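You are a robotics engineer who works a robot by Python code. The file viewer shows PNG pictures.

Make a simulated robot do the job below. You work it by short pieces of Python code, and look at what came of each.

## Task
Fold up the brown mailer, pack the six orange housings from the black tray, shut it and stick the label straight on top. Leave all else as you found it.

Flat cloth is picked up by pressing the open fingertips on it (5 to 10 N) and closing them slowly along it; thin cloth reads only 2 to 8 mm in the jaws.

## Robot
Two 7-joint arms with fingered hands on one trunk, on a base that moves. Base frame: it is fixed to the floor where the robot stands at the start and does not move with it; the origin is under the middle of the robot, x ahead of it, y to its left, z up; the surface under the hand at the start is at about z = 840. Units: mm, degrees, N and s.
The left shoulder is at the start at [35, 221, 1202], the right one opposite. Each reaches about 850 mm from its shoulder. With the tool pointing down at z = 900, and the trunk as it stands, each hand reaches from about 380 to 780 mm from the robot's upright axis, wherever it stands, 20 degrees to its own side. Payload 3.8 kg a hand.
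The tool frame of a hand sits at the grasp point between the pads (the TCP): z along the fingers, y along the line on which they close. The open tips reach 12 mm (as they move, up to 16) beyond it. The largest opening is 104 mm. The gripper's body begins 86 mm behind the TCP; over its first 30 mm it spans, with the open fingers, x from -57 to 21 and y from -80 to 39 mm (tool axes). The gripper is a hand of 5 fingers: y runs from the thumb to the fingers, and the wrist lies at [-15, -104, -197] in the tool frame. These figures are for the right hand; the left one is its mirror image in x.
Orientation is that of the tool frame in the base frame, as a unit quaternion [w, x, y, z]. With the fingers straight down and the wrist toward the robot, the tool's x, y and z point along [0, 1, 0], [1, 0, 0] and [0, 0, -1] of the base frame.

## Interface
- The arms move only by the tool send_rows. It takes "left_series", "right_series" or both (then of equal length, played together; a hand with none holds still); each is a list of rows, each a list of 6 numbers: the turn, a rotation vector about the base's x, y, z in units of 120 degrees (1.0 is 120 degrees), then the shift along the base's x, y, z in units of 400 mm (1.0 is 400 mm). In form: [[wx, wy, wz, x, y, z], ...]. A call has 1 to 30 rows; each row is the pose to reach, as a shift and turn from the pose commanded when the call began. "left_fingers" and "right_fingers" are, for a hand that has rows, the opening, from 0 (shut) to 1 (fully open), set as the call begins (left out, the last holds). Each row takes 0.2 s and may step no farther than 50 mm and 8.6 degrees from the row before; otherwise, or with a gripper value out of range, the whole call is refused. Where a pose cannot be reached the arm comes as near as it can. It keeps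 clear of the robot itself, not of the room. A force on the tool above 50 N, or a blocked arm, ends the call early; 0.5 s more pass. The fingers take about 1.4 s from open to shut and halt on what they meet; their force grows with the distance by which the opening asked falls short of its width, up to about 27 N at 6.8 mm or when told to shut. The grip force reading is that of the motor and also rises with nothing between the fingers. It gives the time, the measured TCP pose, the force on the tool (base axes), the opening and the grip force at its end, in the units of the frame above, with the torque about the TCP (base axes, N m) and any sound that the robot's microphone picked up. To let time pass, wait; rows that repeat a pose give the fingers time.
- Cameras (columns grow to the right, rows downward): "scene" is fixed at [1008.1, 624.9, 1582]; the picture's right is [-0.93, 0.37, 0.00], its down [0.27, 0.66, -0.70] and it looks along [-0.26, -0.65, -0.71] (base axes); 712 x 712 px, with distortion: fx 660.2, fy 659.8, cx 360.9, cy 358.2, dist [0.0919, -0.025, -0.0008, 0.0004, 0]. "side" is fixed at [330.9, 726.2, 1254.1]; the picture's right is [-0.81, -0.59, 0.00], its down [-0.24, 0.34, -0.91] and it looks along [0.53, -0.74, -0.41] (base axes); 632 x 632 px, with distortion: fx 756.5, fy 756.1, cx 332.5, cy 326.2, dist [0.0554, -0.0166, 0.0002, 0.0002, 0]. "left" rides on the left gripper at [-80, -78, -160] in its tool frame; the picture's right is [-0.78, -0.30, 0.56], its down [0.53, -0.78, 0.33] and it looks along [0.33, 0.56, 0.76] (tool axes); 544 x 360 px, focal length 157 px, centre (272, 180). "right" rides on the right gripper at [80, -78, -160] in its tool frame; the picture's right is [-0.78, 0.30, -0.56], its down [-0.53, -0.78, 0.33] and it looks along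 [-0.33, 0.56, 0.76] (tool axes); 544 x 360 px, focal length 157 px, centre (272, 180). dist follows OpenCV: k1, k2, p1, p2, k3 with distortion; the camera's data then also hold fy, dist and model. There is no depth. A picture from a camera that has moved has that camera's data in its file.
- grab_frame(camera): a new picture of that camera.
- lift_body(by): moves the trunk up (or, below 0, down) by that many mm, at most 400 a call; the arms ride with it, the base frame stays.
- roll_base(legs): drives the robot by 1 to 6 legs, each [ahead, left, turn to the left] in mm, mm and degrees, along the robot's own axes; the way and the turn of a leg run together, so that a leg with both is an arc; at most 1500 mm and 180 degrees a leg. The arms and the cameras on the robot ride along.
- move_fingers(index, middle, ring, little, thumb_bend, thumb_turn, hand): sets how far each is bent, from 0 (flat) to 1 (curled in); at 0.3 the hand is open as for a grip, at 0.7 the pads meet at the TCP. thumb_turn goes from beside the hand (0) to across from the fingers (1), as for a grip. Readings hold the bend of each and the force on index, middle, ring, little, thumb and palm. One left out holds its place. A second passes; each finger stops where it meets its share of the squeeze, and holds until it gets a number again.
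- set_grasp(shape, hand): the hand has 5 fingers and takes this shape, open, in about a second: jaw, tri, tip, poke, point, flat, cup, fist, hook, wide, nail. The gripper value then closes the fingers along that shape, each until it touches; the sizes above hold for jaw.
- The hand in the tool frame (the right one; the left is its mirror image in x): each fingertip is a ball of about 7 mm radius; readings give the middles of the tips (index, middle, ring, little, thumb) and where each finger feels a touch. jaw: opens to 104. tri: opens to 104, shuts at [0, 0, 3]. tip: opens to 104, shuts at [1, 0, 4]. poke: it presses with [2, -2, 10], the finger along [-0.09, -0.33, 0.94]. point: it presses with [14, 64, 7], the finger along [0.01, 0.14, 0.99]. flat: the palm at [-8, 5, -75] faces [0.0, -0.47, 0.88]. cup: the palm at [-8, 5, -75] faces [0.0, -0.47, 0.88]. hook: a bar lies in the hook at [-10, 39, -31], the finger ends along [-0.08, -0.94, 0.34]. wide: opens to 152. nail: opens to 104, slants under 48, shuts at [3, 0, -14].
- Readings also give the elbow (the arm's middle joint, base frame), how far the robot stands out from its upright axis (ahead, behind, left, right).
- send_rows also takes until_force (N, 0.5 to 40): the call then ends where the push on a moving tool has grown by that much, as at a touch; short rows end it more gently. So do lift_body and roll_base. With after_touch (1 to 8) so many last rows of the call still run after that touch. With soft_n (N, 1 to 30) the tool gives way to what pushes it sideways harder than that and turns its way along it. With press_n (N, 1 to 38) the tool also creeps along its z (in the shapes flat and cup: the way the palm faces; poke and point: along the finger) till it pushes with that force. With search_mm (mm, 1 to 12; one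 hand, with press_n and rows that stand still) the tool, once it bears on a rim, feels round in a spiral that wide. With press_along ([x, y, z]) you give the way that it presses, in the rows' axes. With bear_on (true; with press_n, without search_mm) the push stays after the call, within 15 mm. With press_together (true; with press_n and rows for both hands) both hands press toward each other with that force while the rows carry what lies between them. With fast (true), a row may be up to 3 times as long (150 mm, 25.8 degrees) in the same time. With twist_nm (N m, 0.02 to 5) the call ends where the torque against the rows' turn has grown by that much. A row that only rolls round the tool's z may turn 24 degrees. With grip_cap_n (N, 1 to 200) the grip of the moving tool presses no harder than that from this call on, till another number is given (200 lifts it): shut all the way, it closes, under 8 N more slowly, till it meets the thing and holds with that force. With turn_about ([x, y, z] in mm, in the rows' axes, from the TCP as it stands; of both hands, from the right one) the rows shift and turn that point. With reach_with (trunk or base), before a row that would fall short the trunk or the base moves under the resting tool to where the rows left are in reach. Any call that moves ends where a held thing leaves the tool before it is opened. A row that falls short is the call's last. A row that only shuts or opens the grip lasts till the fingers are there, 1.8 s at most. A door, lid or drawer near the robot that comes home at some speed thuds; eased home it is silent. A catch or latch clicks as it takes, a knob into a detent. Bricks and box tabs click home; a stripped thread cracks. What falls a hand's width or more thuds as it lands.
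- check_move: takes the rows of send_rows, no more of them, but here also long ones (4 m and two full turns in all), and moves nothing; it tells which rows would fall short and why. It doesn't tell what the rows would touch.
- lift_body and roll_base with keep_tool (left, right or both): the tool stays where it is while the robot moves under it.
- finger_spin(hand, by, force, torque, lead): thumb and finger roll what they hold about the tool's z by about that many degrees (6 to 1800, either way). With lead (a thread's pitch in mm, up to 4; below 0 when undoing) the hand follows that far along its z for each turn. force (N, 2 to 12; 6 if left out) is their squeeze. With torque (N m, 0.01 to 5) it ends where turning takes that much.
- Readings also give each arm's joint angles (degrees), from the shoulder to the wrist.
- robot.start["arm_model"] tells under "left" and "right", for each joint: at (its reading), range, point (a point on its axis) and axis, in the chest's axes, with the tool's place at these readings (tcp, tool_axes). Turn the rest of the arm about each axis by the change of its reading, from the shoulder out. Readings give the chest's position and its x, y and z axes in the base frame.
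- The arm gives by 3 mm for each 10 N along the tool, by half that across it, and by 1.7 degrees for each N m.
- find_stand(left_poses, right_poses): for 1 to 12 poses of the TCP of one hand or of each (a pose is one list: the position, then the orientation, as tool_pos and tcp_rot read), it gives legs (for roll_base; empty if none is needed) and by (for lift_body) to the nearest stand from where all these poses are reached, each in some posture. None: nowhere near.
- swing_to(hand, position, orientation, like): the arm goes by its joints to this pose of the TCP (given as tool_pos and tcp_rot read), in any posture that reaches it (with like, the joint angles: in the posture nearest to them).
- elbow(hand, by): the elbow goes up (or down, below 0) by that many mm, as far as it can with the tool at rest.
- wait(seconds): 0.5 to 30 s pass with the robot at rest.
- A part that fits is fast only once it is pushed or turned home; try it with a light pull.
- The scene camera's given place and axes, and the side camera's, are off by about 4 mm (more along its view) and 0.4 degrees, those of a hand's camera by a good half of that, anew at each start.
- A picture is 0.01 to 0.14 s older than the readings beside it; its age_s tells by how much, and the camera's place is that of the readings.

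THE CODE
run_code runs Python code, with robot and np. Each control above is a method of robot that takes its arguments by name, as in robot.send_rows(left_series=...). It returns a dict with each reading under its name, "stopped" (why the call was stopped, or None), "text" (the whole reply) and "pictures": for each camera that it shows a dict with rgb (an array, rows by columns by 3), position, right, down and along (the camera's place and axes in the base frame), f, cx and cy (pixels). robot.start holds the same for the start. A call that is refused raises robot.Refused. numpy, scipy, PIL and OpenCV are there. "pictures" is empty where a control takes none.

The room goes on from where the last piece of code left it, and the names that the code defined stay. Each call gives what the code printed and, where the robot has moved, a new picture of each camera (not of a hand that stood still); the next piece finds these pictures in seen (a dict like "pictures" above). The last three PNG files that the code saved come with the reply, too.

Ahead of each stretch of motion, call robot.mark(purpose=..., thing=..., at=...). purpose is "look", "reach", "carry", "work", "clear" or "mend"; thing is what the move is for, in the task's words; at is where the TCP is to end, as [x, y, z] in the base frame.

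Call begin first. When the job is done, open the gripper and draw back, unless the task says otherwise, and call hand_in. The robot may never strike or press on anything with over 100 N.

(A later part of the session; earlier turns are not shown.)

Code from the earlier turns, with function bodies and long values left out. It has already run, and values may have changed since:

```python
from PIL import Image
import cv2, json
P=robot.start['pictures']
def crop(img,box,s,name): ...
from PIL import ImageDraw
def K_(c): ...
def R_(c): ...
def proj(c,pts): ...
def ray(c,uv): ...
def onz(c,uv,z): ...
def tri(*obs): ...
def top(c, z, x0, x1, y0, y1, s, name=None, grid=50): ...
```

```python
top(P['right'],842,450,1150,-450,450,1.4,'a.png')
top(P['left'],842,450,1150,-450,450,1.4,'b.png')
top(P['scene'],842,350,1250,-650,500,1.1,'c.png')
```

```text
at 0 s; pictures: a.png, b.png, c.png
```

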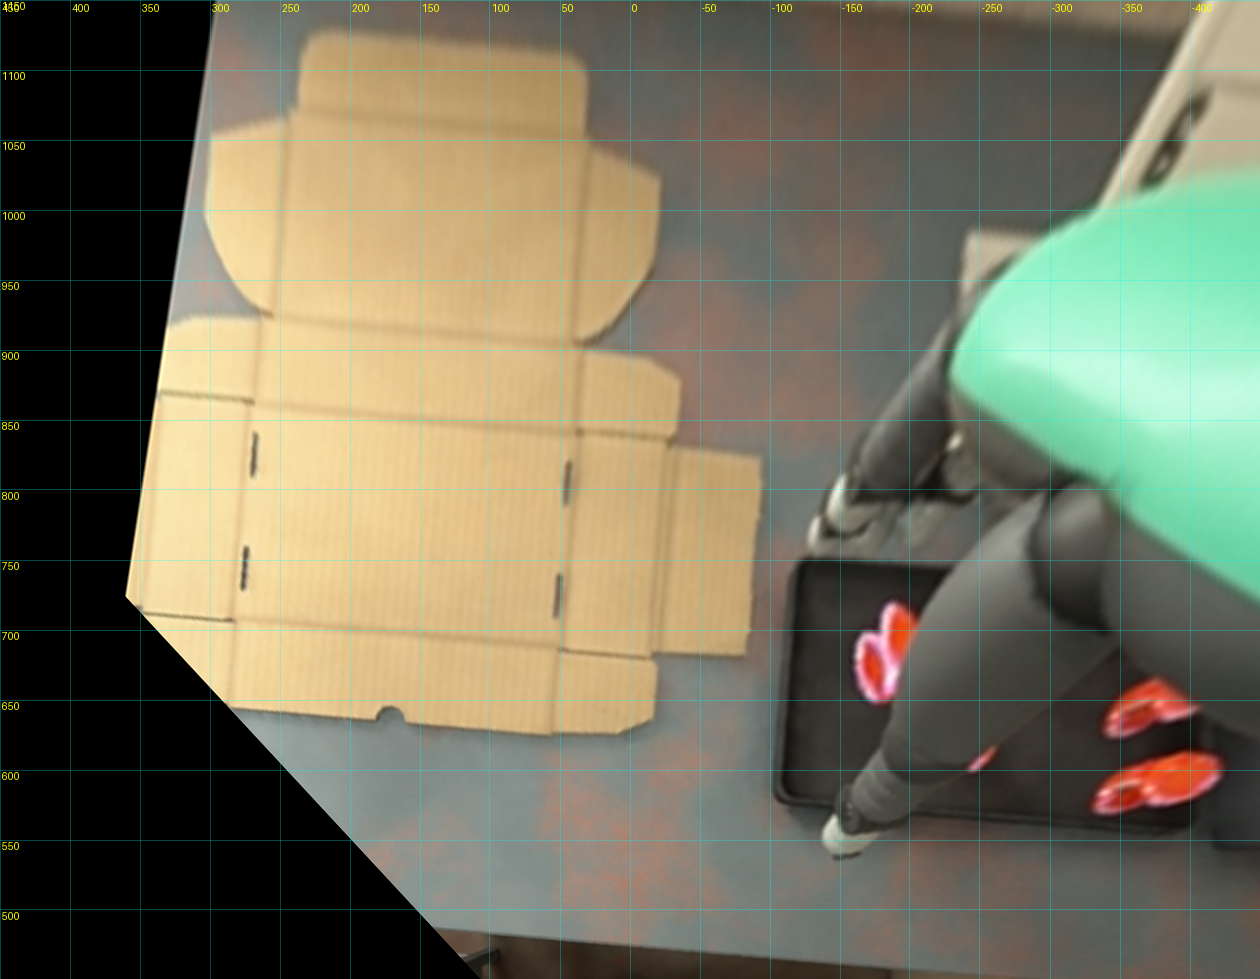

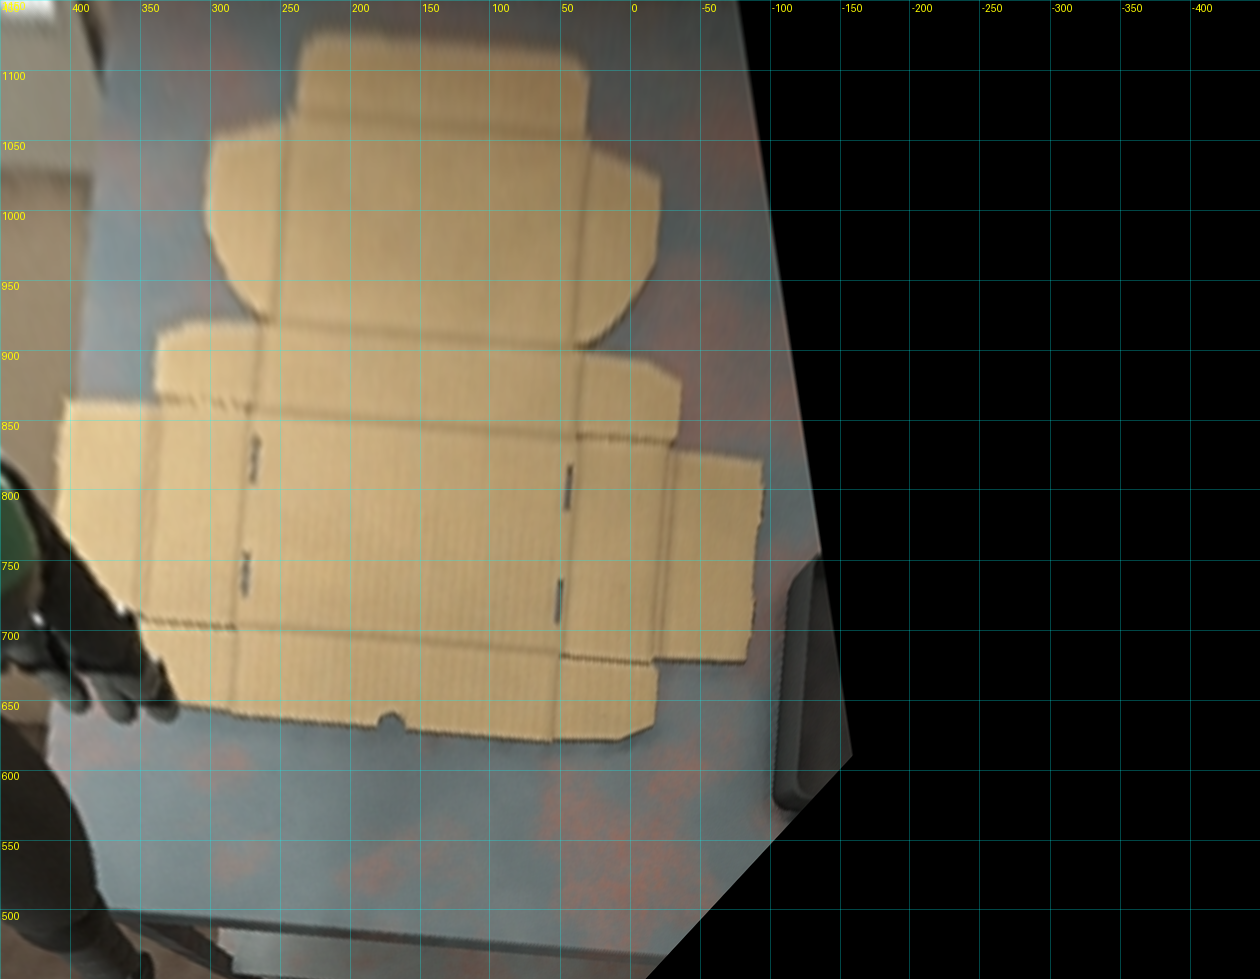

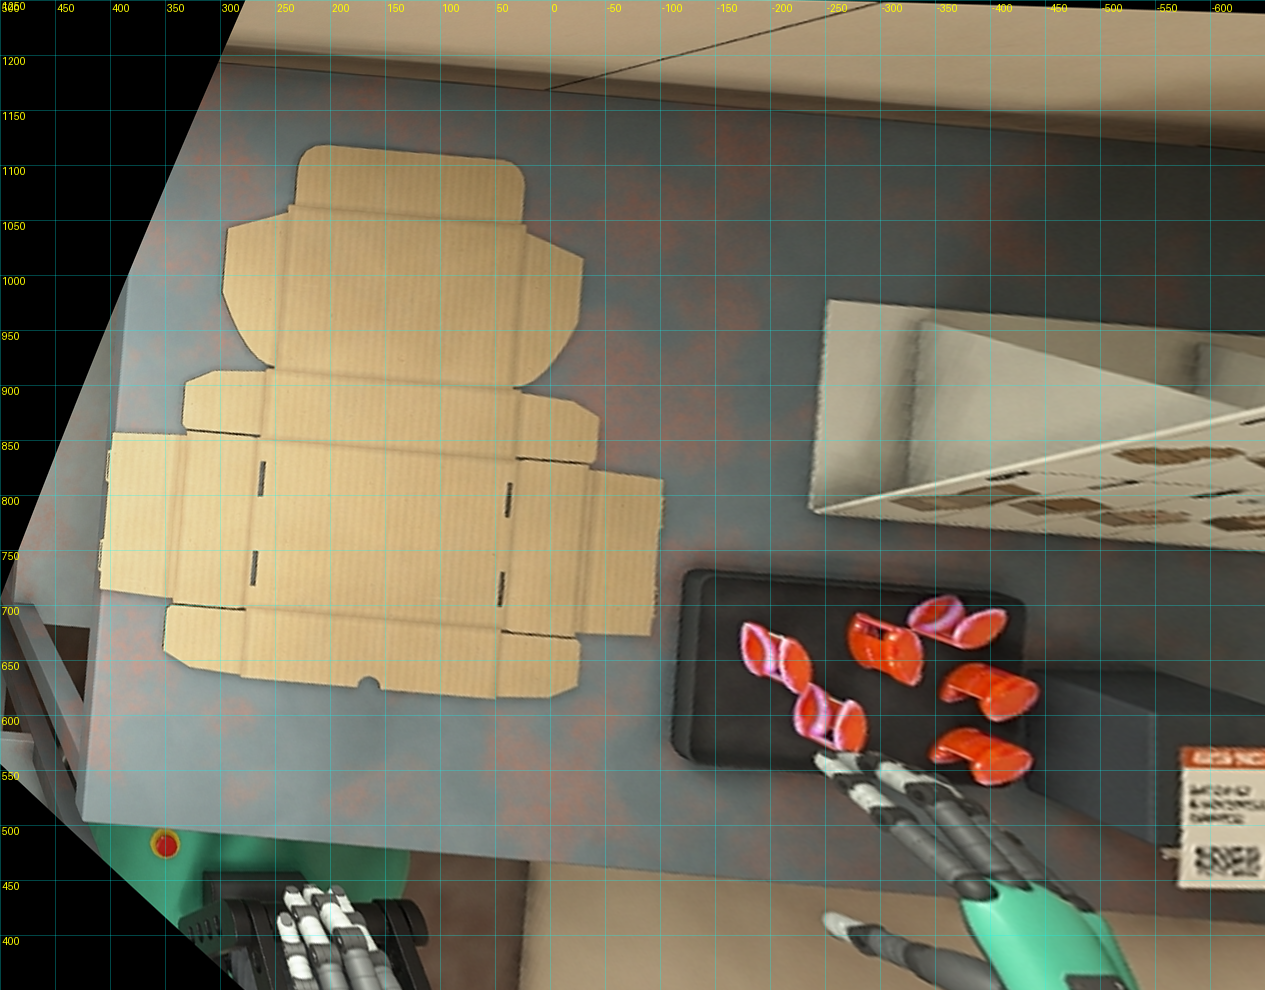

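```python
from scipy.spatial.transform import Rotation as Rot, Slerp
from scipy.optimize import least_squares
def q2R(q): return Rot.from_quat([q[1],q[2],q[3],q[0]]).as_matrix()
def R2q(R):
    q=Rot.from_matrix(R).as_quat(); return [q[3],q[0],q[1],q[2]]
def tips(r,h):
    return np.array(r[h+'_fingertips'])@q2R(r[h+'_tcp_rot']).T+np.array(r[h+'_tool_pos'])
def patch(c,x,y,z,w,s=3):
    return np.array(top(c,z,x-w,x+w,y-w,y+w,s,grid=0).convert('L')).astype(np.float32)
feat=[(815,262),(734,269),(795,38),(715,45),(630,165),(618,51),(637,281),(697,280),(677,44),(854,266),(833,31),(917,255),(898,32),(1043,293),(1015,-30),(1045,23),(1062,237),(672,-91),(814,-102),(671,-23),(828,-36),(703,343),(858,332),(659,351),(905,331),(872,-44),(627,-25),(1112,228),(1100,30)]
obs=[]
for i,(x,y) in enumerate(feat):
    T=patch(P['scene'],x,y,842,16 if i>3 else 22)
    o={'scene':proj(P['scene'],[x,y,842])}
    for k in ['side','left','right']:
        w=(16 if i>3 else 22)+8
        I=patch(P[k],x+8,y+7,842,w)
        if (I==0).mean()>0.01: continue
        Tb=cv2.GaussianBlur(T,(0,0),1.5 if k=='side' else 3)
        m=cv2.matchTemplate(I,Tb,cv2.TM_CCOEFF_NORMED); _,mx,_,loc=cv2.minMaxLoc(m)
        if mx<0.85 or min(loc)<2 or max(loc)>46: continue
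        def sub(a,b,c): return 0.5*(a-c)/(a-2*b+c)
        u=loc[0]+sub(*m[loc[1],loc[0]-1:loc[0]+2]); v=loc[1]+sub(*m[loc[1]-1:loc[1]+2,loc[0]])
        X=x+8+8-v/3; Y=y+7+8-u/3
        o[k]=proj(P[k],[X,Y,842])
        print(i,k,round(mx,2),round(X-x,1),round(Y-y,1),end=' | ')
    print(); obs.append(o)
def zoom(c,box,s,name,pts=None,lines=None,grid=None):
    im=Image.fromarray(c['rgb']).crop(box); im=im.resize((int(im.width*s),int(im.height*s)),Image.BICUBIC)
    d=ImageDraw.Draw(im,'RGBA')
    f=lambda uv:((uv[0]+.5-box[0])*s,(uv[1]+.5-box[1])*s)
    if grid:
        for u in range(int(np.ceil(box[0]/grid)*grid),box[2],grid):
            a=f((u,0))[0]; d.line([(a,0),(a,im.height)],fill=(0,255,255,50)); d.text((a+2,2),str(u),fill=(255,255,0))
        for v in range(int(np.ceil(box[1]/grid)*grid),box[3],grid):
            a=f((0,v))[1]; d.line([(0,a),(im.width,a)],fill=(0,255,255,50)); d.text((2,a+2),str(v),fill=(255,255,0))
    if pts is not None:
        for p in pts:
            uv=proj(c,p); a,b=f(uv); rr=7*c['f']/((np.array(p)-c['position'])@c['along'])*s
            d.ellipse([a-rr,b-rr,a+rr,b+rr],outline=(255,0,0))
    if lines is not None:
        for L in lines:
            d.line([f(u) for u in proj(c,L)],fill=(0,0,255,200))
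    if name: im.save(name)
    return im
S=robot.start
allt=np.vstack([tips(S,'left'),tips(S,'right')])
zoom(P['side'],(400,190,632,480),4.5,'a.png',allt,grid=20)
zoom(P['scene'],(380,190,712,460),4.5,'b.png',allt,grid=20)
```

```text
0 side 0.96 9.0 6.5 | 0 left 0.93 6.8 6.1 | 0 right 0.96 10.4 6.5 | 
1 side 0.98 9.4 6.3 | 1 left 0.94 6.4 5.8 | 1 right 0.97 10.6 6.4 | 
2 side 0.98 9.2 9.3 | 2 left 0.97 5.9 6.2 | 2 right 0.93 9.6 7.0 | 
3 side 0.98 9.7 9.3 | 3 left 0.97 6.1 6.3 | 3 right 0.95 10.1 7.0 | 
4 side 0.95 10.3 7.7 | 4 left 0.98 6.2 5.8 | 4 right 0.97 10.8 6.8 | 
5 left 0.99 6.1 6.2 | 5 right 0.99 10.6 6.8 | 
6 side 0.94 9.8 6.5 | 6 left 0.99 6.2 4.6 | 
7 side 0.97 9.3 6.5 | 7 left 0.89 5.7 4.8 | 7 right 0.98 10.6 5.7 | 
8 left 0.94 5.6 6.4 | 8 right 0.95 9.7 7.0 | 
9 side 0.93 8.6 6.1 | 9 right 0.89 9.9 5.2 | 
10 side 0.95 8.5 10.2 | 
11 side 0.89 8.4 6.7 | 11 left 0.9 6.1 5.2 | 11 right 0.95 9.8 5.5 | 
12 side 0.96 8.3 9.9 | 12 left 0.94 5.9 6.9 | 12 right 0.95 8.5 7.5 | 
13 side 0.96 8.9 6.4 | 13 left 0.92 9.0 7.2 | 
14 side 0.98 8.4 9.8 | 14 left 0.97 7.5 8.0 | 14 right 0.97 8.2 8.2 | 
15 side 0.98 7.8 9.1 | 15 left 0.97 6.6 6.4 | 15 right 0.96 7.4 6.6 | 
16 side 0.96 8.4 7.1 | 16 left 0.91 8.8 7.5 | 16 right 0.93 10.2 6.6 | 
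17 left 0.95 6.5 8.6 | 17 right 0.98 10.2 8.9 | 
18 side 0.98 9.5 11.3 | 18 left 0.98 6.5 8.3 | 18 right 0.97 9.2 8.8 | 
19 left 0.95 5.9 7.1 | 19 right 0.96 9.8 8.0 | 
20 side 0.94 8.8 10.6 | 20 left 0.93 5.9 8.1 | 20 right 0.92 8.4 8.9 | 
21 side 0.94 9.3 5.8 | 
22 side 0.89 8.8 6.1 | 22 left 0.87 6.7 6.5 | 
23 side 0.88 9.6 5.7 | 
24 side 0.96 9.4 6.0 | 24 left 0.93 8.6 7.2 | 
25 side 0.98 9.0 10.0 | 25 left 0.98 6.4 7.5 | 25 right 0.98 8.7 8.2 | 
26 left 0.97 6.4 7.7 | 26 right 0.99 10.6 8.0 | 
27 side 0.97 8.9 7.0 | 27 left 0.92 9.6 8.6 | 27 right 0.93 10.5 7.5 | 
28 side 0.98 8.2 8.7 | 28 left 0.96 7.2 5.7 | 28 right 0.96 8.5 6.8 |
at 0 s; pictures: a.png, b.png
```

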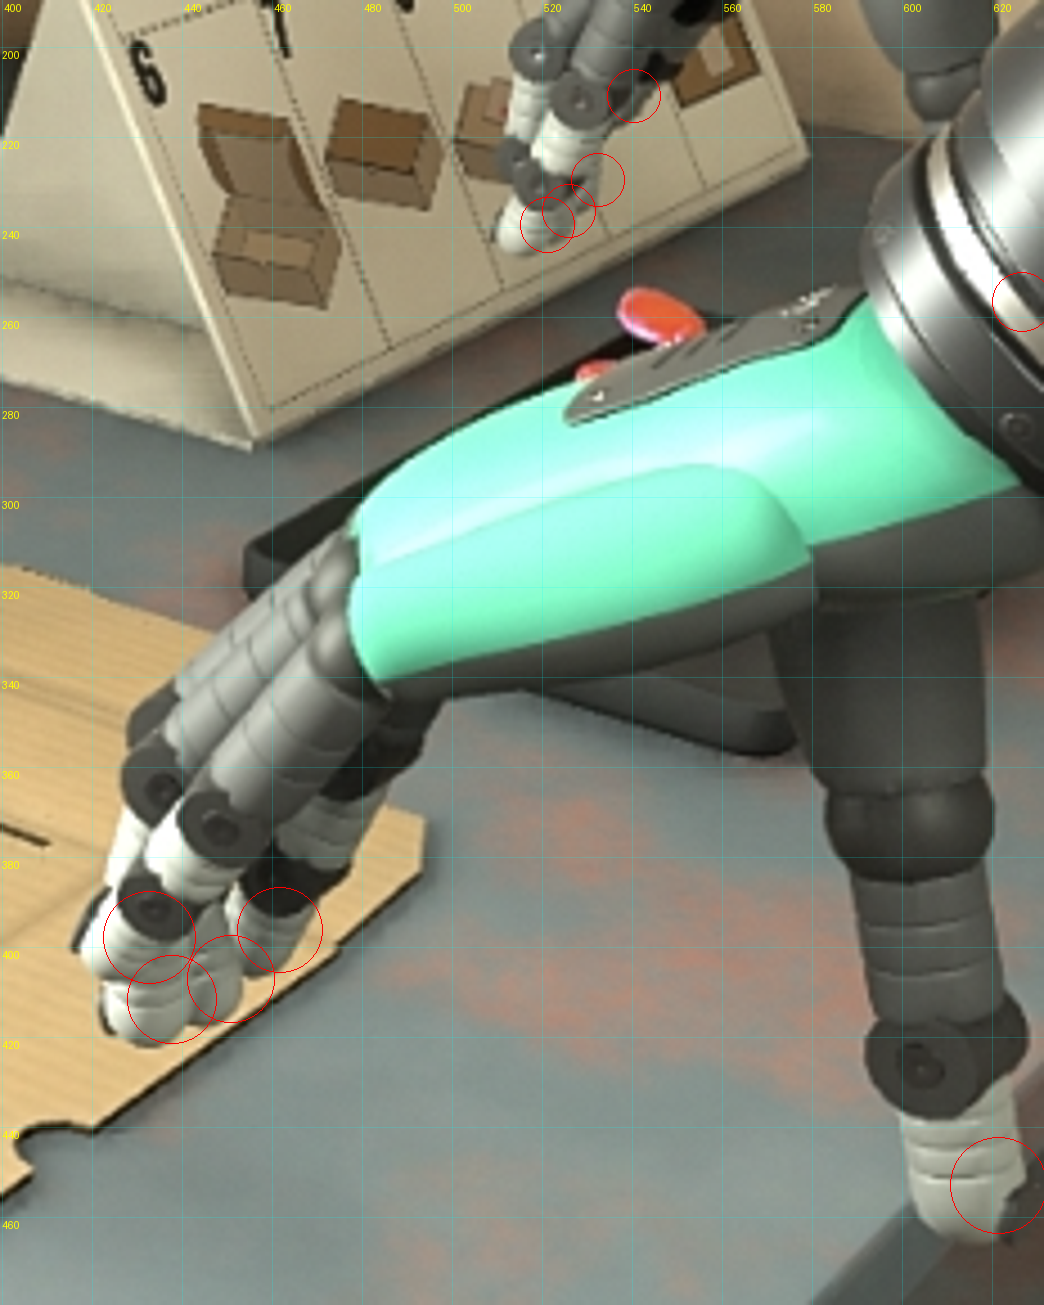

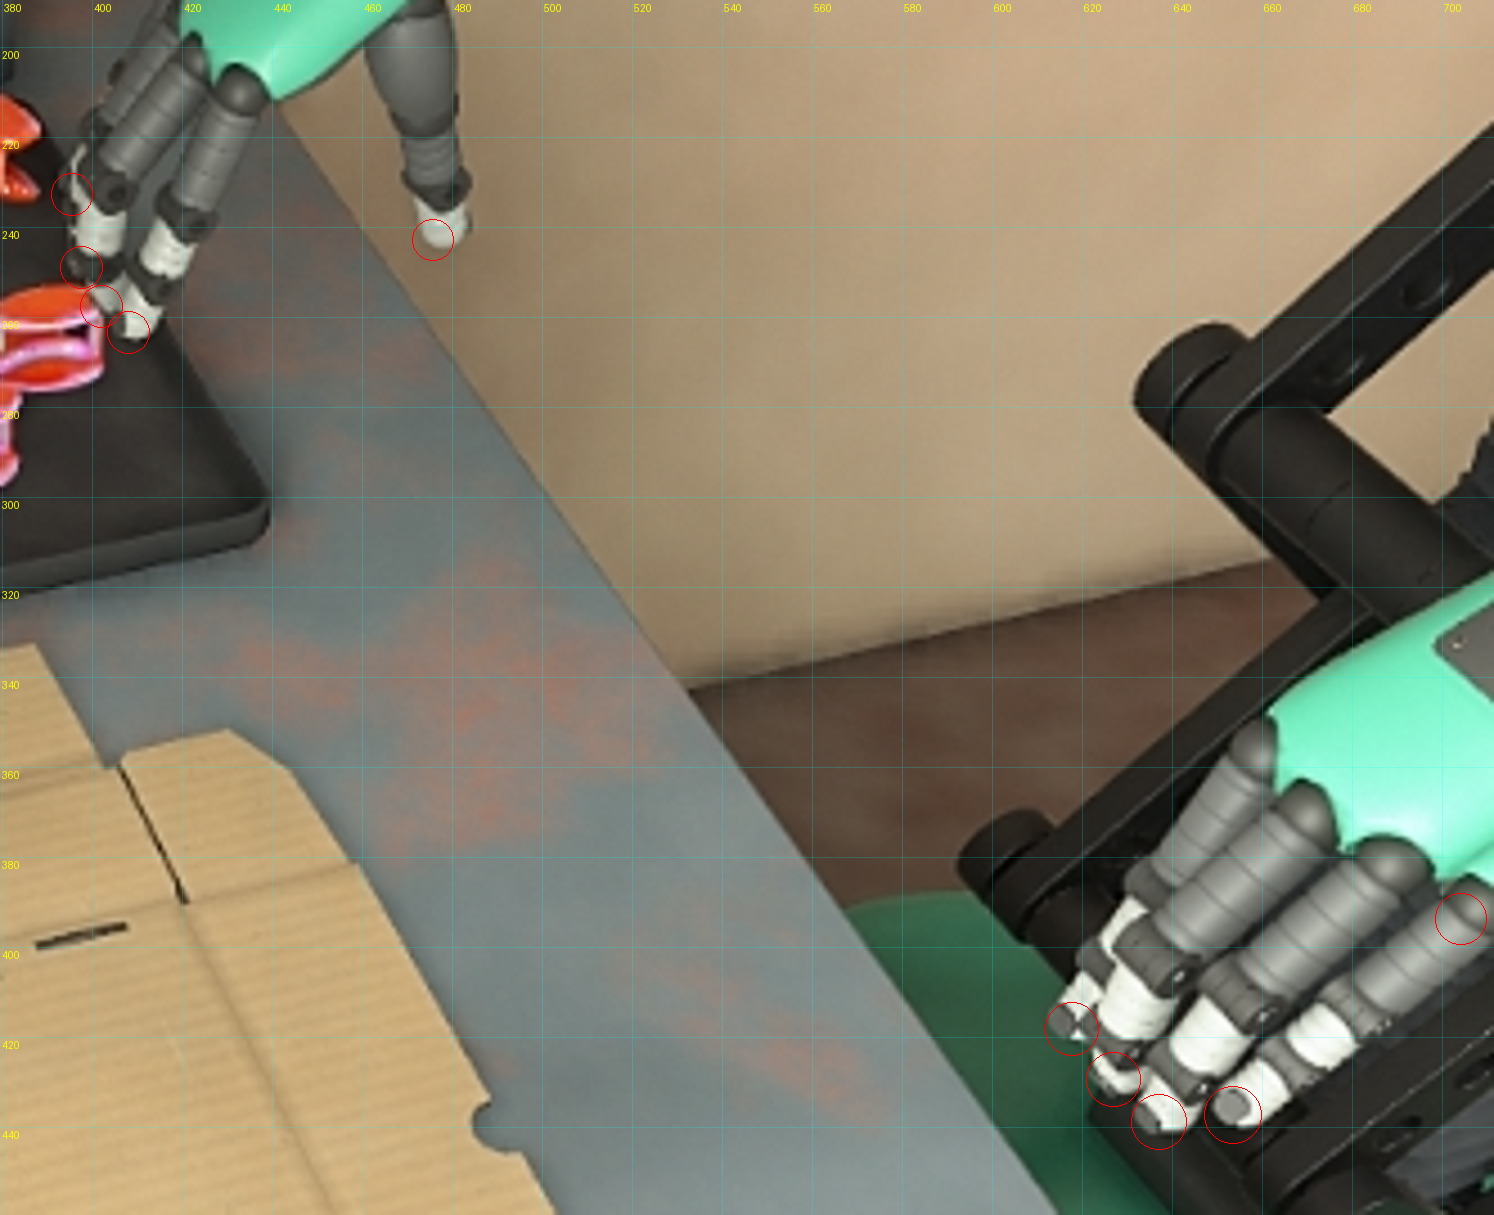

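```python
tl,tr=tips(S,'left'),tips(S,'right')
known=[('side',tl[4],(615.5,454)),('side',tl[2],(432.5,412)),('side',tl[0],(456.5,397)),('side',tr[0],(515.8,240.3)),
('scene',tr[4],(477.7,240.2)),('scene',tr[0],(409.7,260.5)),('scene',tl[0],(618,415.3)),('scene',tl[3],(654.3,434.3)),('scene',tl[2],(638,435.8))]
cams=['scene','side','left','right']
def corr(c,p,k):
    c=dict(c); R=R_(c)
    c['position']=np.array(c['position'])+R.T@p[:3]
    R2=Rot.from_rotvec(np.radians(p[3:6])).as_matrix()@R
    c['right'],c['down'],c['along']=R2
    return c
def res(v):
    C={k:corr(P[k],v[6*i:6*i+6],k) for i,k in enumerate(cams)}
    z=v[24]; pts=v[25:].reshape(-1,2); r=[]
    for o,p in zip(obs,pts):
        for k,uv in o.items(): r+=list((proj(C[k],[p[0],p[1],z])-uv)/0.3)
    for k,p,uv in known: r+=list((proj(C[k],p)-uv)/0.7)
    for i,k in enumerate(cams):
        s=1 if i<2 else 0.55
        r+=list(v[6*i:6*i+3]/(np.array([3,3,5])*s))+list(v[6*i+3:6*i+6]/(0.3*s))
    r.append((z-841.5)/3)
    return np.array(r)
v0=np.concatenate([np.zeros(24),[842],(np.array(feat)+[8,7]).ravel()])
sol=least_squares(res,v0,loss='soft_l1')
np.set_printoptions(precision=2,suppress=True,linewidth=160)
print(sol.x[:24].reshape(4,6),sol.x[24],np.sqrt(np.mean(res(sol.x)**2)))
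CORR={k:sol.x[6*i:6*i+6] for i,k in enumerate(cams)}
def cam(k,src=None):
    if src is None: c=robot.grab_frame(camera=k); c=c['pictures'][k] if 'pictures' in c else c
    else: c=src[k]
    return corr(c,CORR[k],k)
fp=sol.x[25:].reshape(-1,2); print(fp[:9])
ctr=fp[:4].mean(0); d=(fp[0]+fp[1]-fp[2]-fp[3]); th=np.degrees(np.arctan2(-d[0],d[1])); print(ctr,th,np.linalg.norm(d)/2)
def boxtop(c,ctr,th,z,u0,u1,v0,v1,s,name=None,grid=20):
    us=u1-np.arange(int((u1-u0)*s))/s; vs=v1-np.arange(int((v1-v0)*s))/s
    U,V=np.meshgrid(us,vs,indexing='ij'); cs,sn=np.cos(np.radians(th)),np.sin(np.radians(th))
    uv=proj(c,np.stack([ctr[0]+cs*U-sn*V,ctr[1]+sn*U+cs*V,np.full_like(U,z)],-1)).astype(np.float32)
    im=Image.fromarray(cv2.remap(c['rgb'],uv[...,0],uv[...,1],cv2.INTER_CUBIC))
    if grid:
        d=ImageDraw.Draw(im,'RGBA')
        for x in range(int(np.ceil(u0/grid)*grid),int(u1)+1,grid):
            d.line([(0,(u1-x)*s),(im.width,(u1-x)*s)],fill=(0,255,255,60)); d.text((2,(u1-x)*s),str(x),fill=(255,0,0))
        for y in range(int(np.ceil(v0/grid)*grid),int(v1)+1,grid):
            d.line([((v1-y)*s,0),((v1-y)*s,im.height)],fill=(0,255,255,60)); d.text(((v1-y)*s+2,2),str(y),fill=(255,0,0))
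    if name: im.save(name)
    return im
boxtop(cam('scene',P),ctr,th,sol.x[24],-160,370,-270,270,2.5,'a.png')
boxtop(cam('scene',P),ctr,th,sol.x[24],-150,160,80,270,5,'b.png',grid=10)
```

```text
[[-1.59  0.77 -0.99  0.25  0.03  0.05]
 [ 2.    0.31 -1.69 -0.11 -0.17  0.11]
 [-3.14 -0.44 -0.05 -0.   -0.34 -0.05]
 [-0.16  1.96 -4.77  0.11 -0.09  0.2 ]] 843.997670557485 0.4955214052170145
[[819.2  267.28]
 [738.69 274.22]
 [799.87  44.92]
 [720.41  51.92]
 [635.86 171.3 ]
 [623.88  57.65]
 [642.41 286.17]
 [701.98 284.94]
 [682.34  50.8 ]]
[769.54 159.59] -4.834343759699187 223.12839584052105
at 0 s; pictures: a.png, b.png
```

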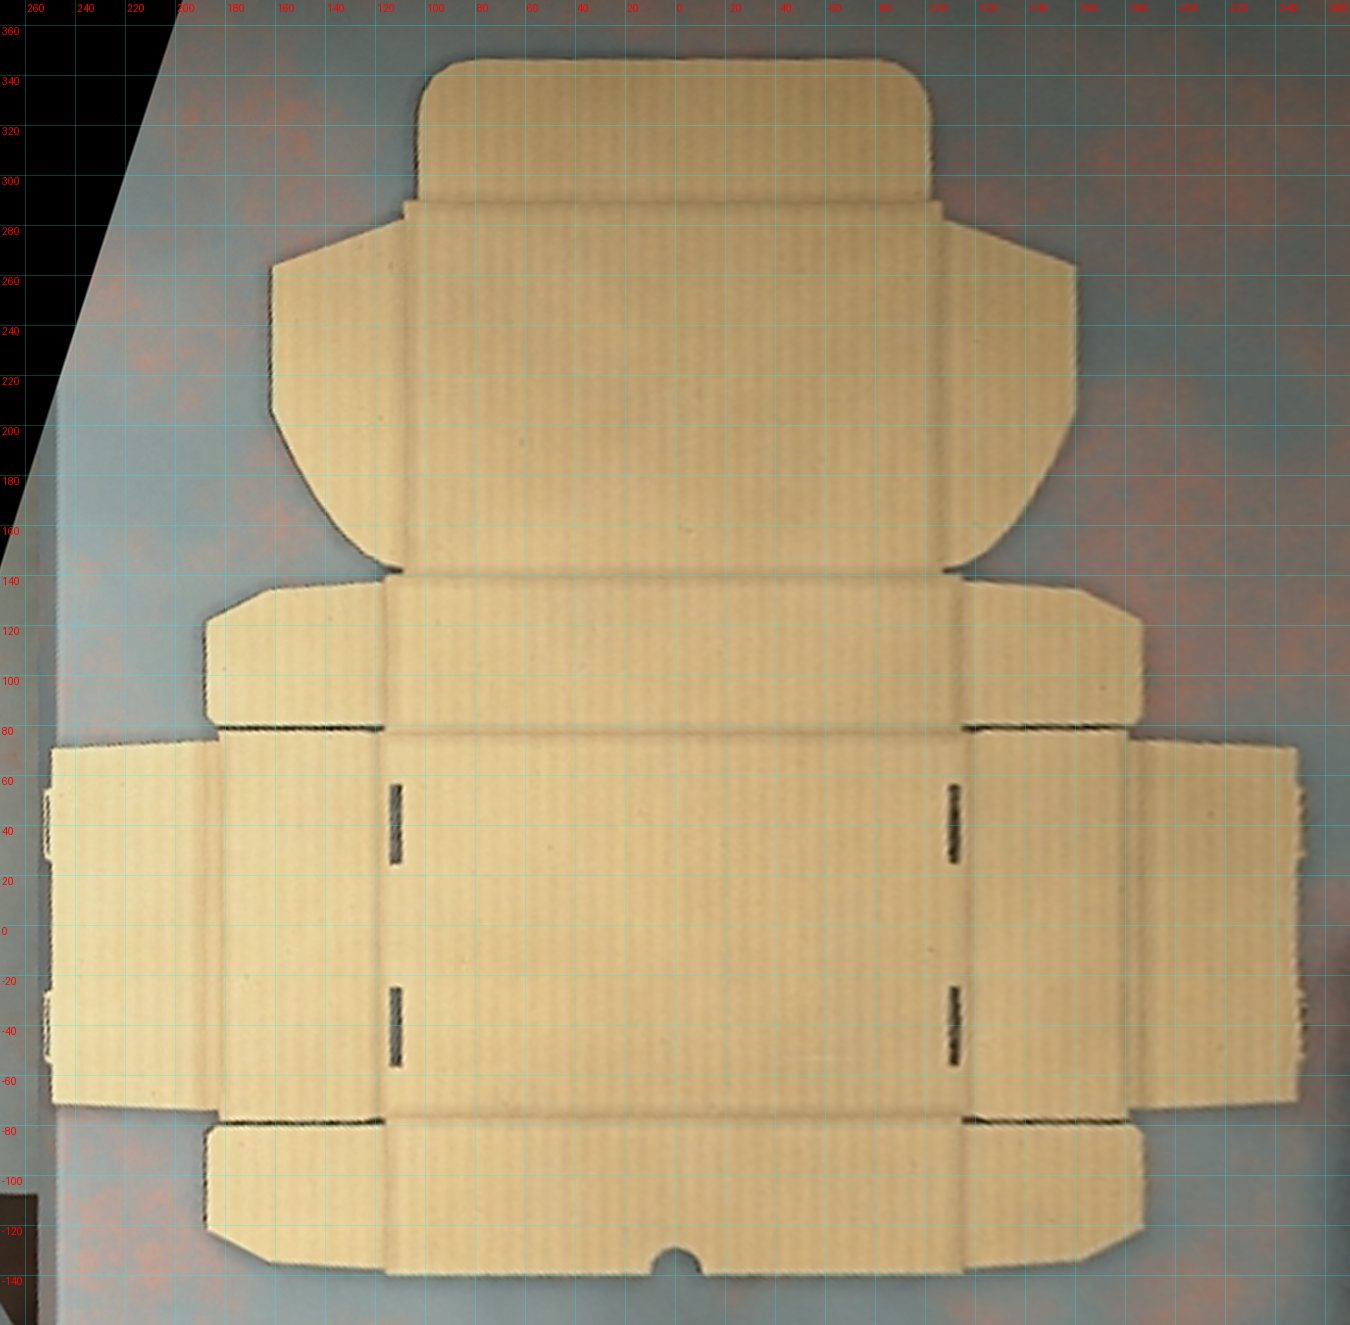

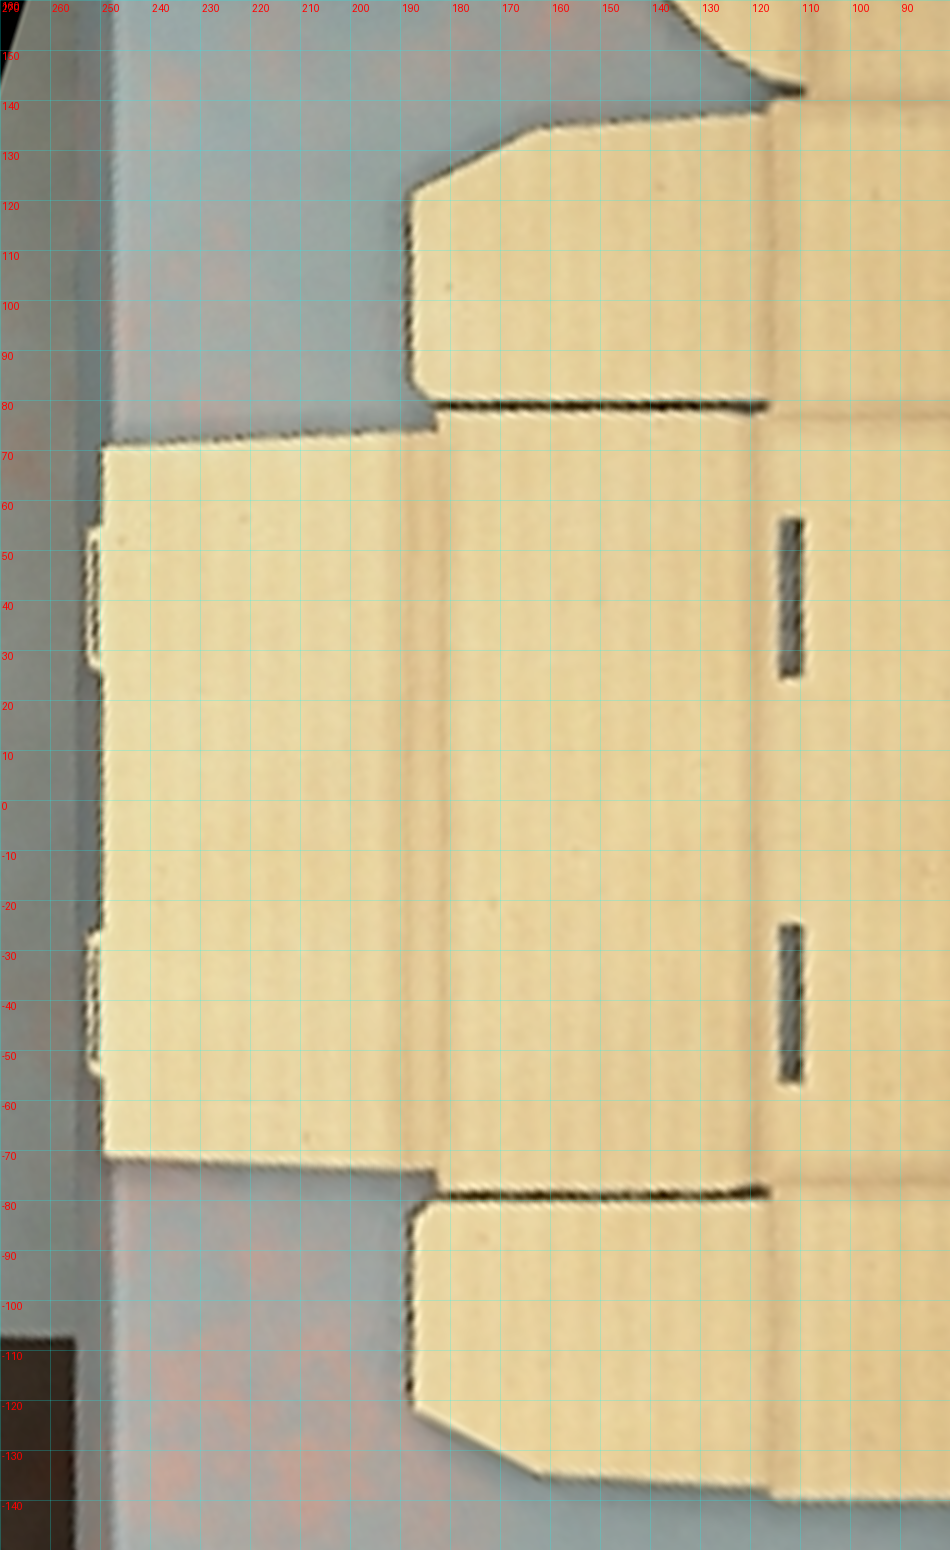

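```python
C0={k:cam(k,P) for k in cams}
zoom(C0['left'],(150,170,544,360),3.5,'a.png',grid=20)
zoom(C0['scene'],(520,330,712,712),3.5,'b.png',grid=20)
boxtop(C0['scene'],ctr,th,843,-320,260,-760,-200,2.2,'c.png',grid=20)
```

```text
at 0 s; pictures: a.png, b.png, c.png
```

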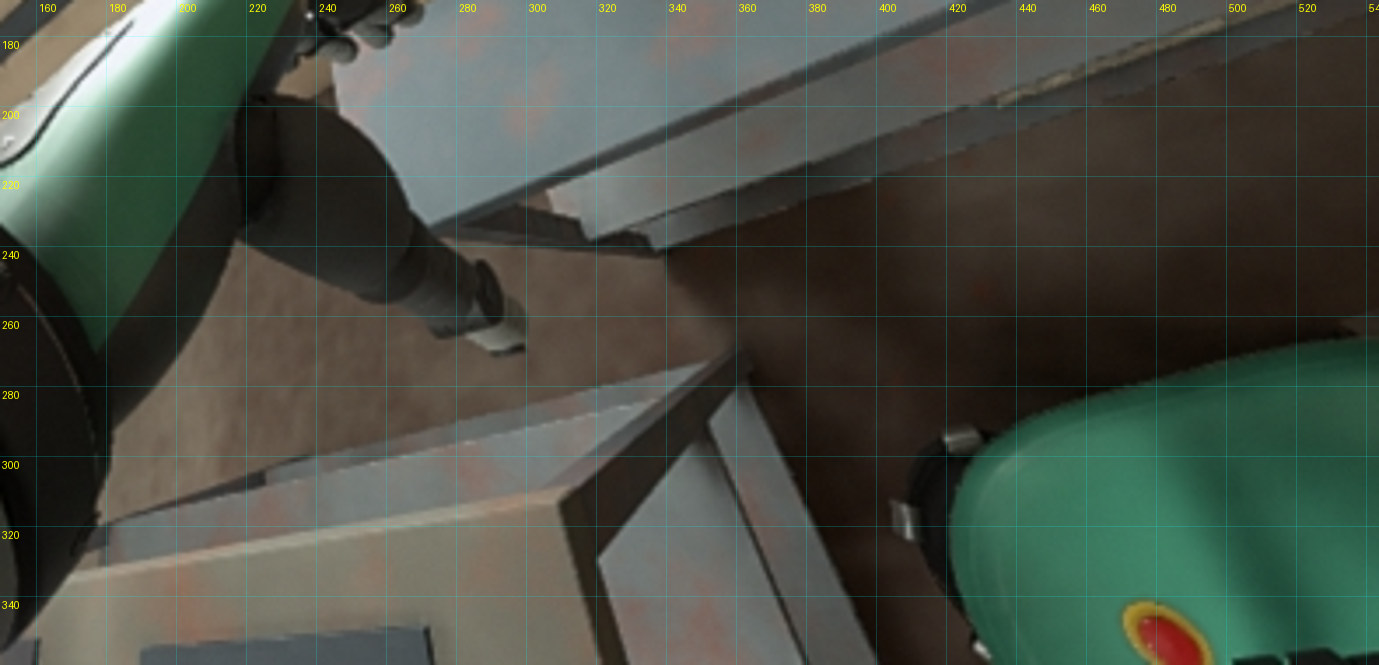

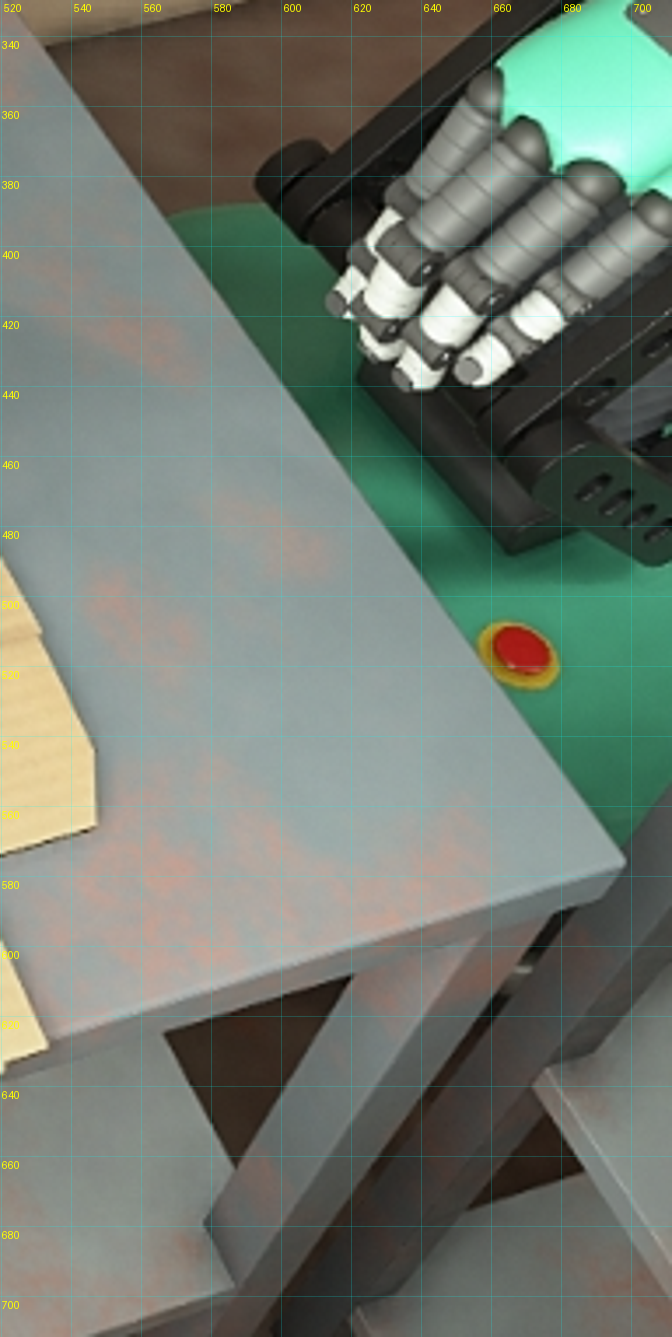

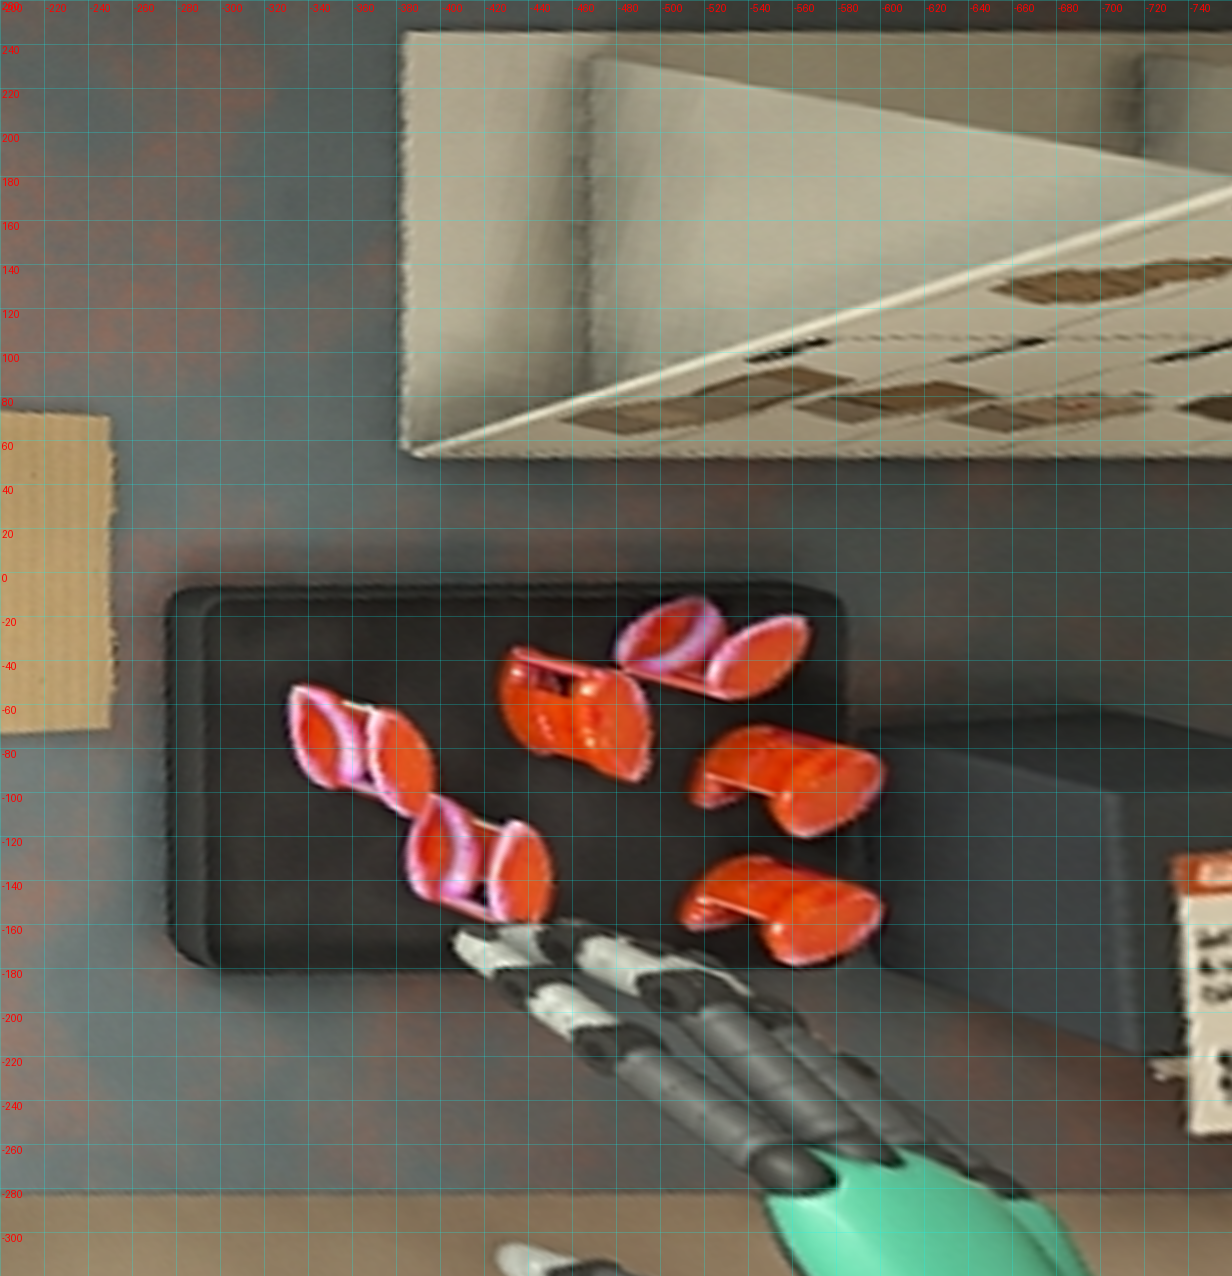

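```python
print('estop',tri((C0['scene'],(668.5,515)),(C0['left'],(483,353))))
print('shelf',tri((C0['scene'],(672,637)),(C0['left'],(321,329))))
print('tcorner',tri((C0['scene'],(698,575.5)),(C0['left'],(272,234))))
print('foot',onz(C0['left'],(362,270),0), 'table foot',onz(C0['left'],(337,241),0))
for z in (700,750,800,840): print(z,onz(C0['left'],(310,312),z),onz(C0['left'],(321,359),z),onz(C0['left'],(170,335),z))
for z in (150,200,250):
    print('base',z,[onz(C0['left'],uv,z)[:2] for uv in [(422,320),(430,300),(460,282),(500,272),(540,266),(432,355)]])
print('wheel',[onz(C0['left'],uv,80)[:2] for uv in [(405,318),(424,293),(410,305)]])
print('card top-left',tri((C0['scene'],(146,52)),(C0['side'],(381.5,96))), 'card bl',tri((C0['scene'],(293,296)),(C0['side'],(456,289))))
for k in ('left','right'): print(robot.find_stand(**{k+'_poses':[[850,160,870,0,.707,.707,0]]}))
top(C0['left'],200,-200,700,-500,700,1,'a.png',100)
top(C0['right'],200,-200,700,-500,700,1,'b.png',100)
```

```text
estop (array([ 77.92, 140.34, 267.01]), [0.08970892276748549, 0.1292459569243428])
shelf (array([339.05, 437.68, 544.09]), [52.045610077810416, 29.786498815420654])
tcorner (array([501.95, 407.22, 810.98]), [18.152332630770683, 8.173837036217543])
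foot [349.59 368.88   0.  ] table foot [535.85 416.97   0.  ]
700 [341.84 419.48 700.  ] [264.19 431.53 700.  ] [ 394.69 1010.2   700.  ]
750 [349.09 394.52 750.  ] [280.3  405.18 750.  ] [395.92 917.85 750.  ]
800 [356.35 369.55 800.  ] [296.41 378.84 800.  ] [397.14 825.49 800.  ]
840 [362.15 349.57 840.  ] [309.3  357.77 840.  ] [398.13 751.61 840.  ]
base 150 [array([141.62, 238.24]), array([191.75, 170.98]), array([219.66,  45.74]), array([217.19, -74.26]), array([ 205.54, -170.24]), array([ 46.75, 276.22])]
base 200 [array([154.97, 236.34]), array([202.56, 172.48]), array([229.06,  53.58]), array([226.72, -60.36]), array([ 215.65, -151.48]), array([ 64.9 , 272.39])]
base 250 [array([168.32, 234.43]), array([213.37, 173.98]), array([238.45,  61.41]), array([236.24, -46.45]), array([ 225.77, -132.72]), array([ 83.05, 268.57])]
wheel [array([140.46, 296.39]), array([202.96, 172.25]), array([176.97, 248.82])]
card top-left (array([ 950.35, -310.43, 1160.4 ]), [56.94840676535427, 49.40133527991913]) card bl (array([ 791.73, -228.23,  842.42]), [0.048228391272684995, 0.09605322857038878])
{'stopped': None, 'text': 'legs: [[150.0, 0.0, 0.0]]\nby: -200.0', 'legs': [[150.0, 0.0, 0.0]], 'by': -200.0, 'pictures': {}}
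{'stopped': None, 'text': 'legs: [[150.0, 0.0, 0.0], [0.0, 0.0, 30.0]]\nby: -200.0', 'legs': [[150.0, 0.0, 0.0], [0.0, 0.0, 30.0]], 'by': -200.0, 'pictures': {}}
at 0 s; pictures: scene, side, a.png, b.png
```

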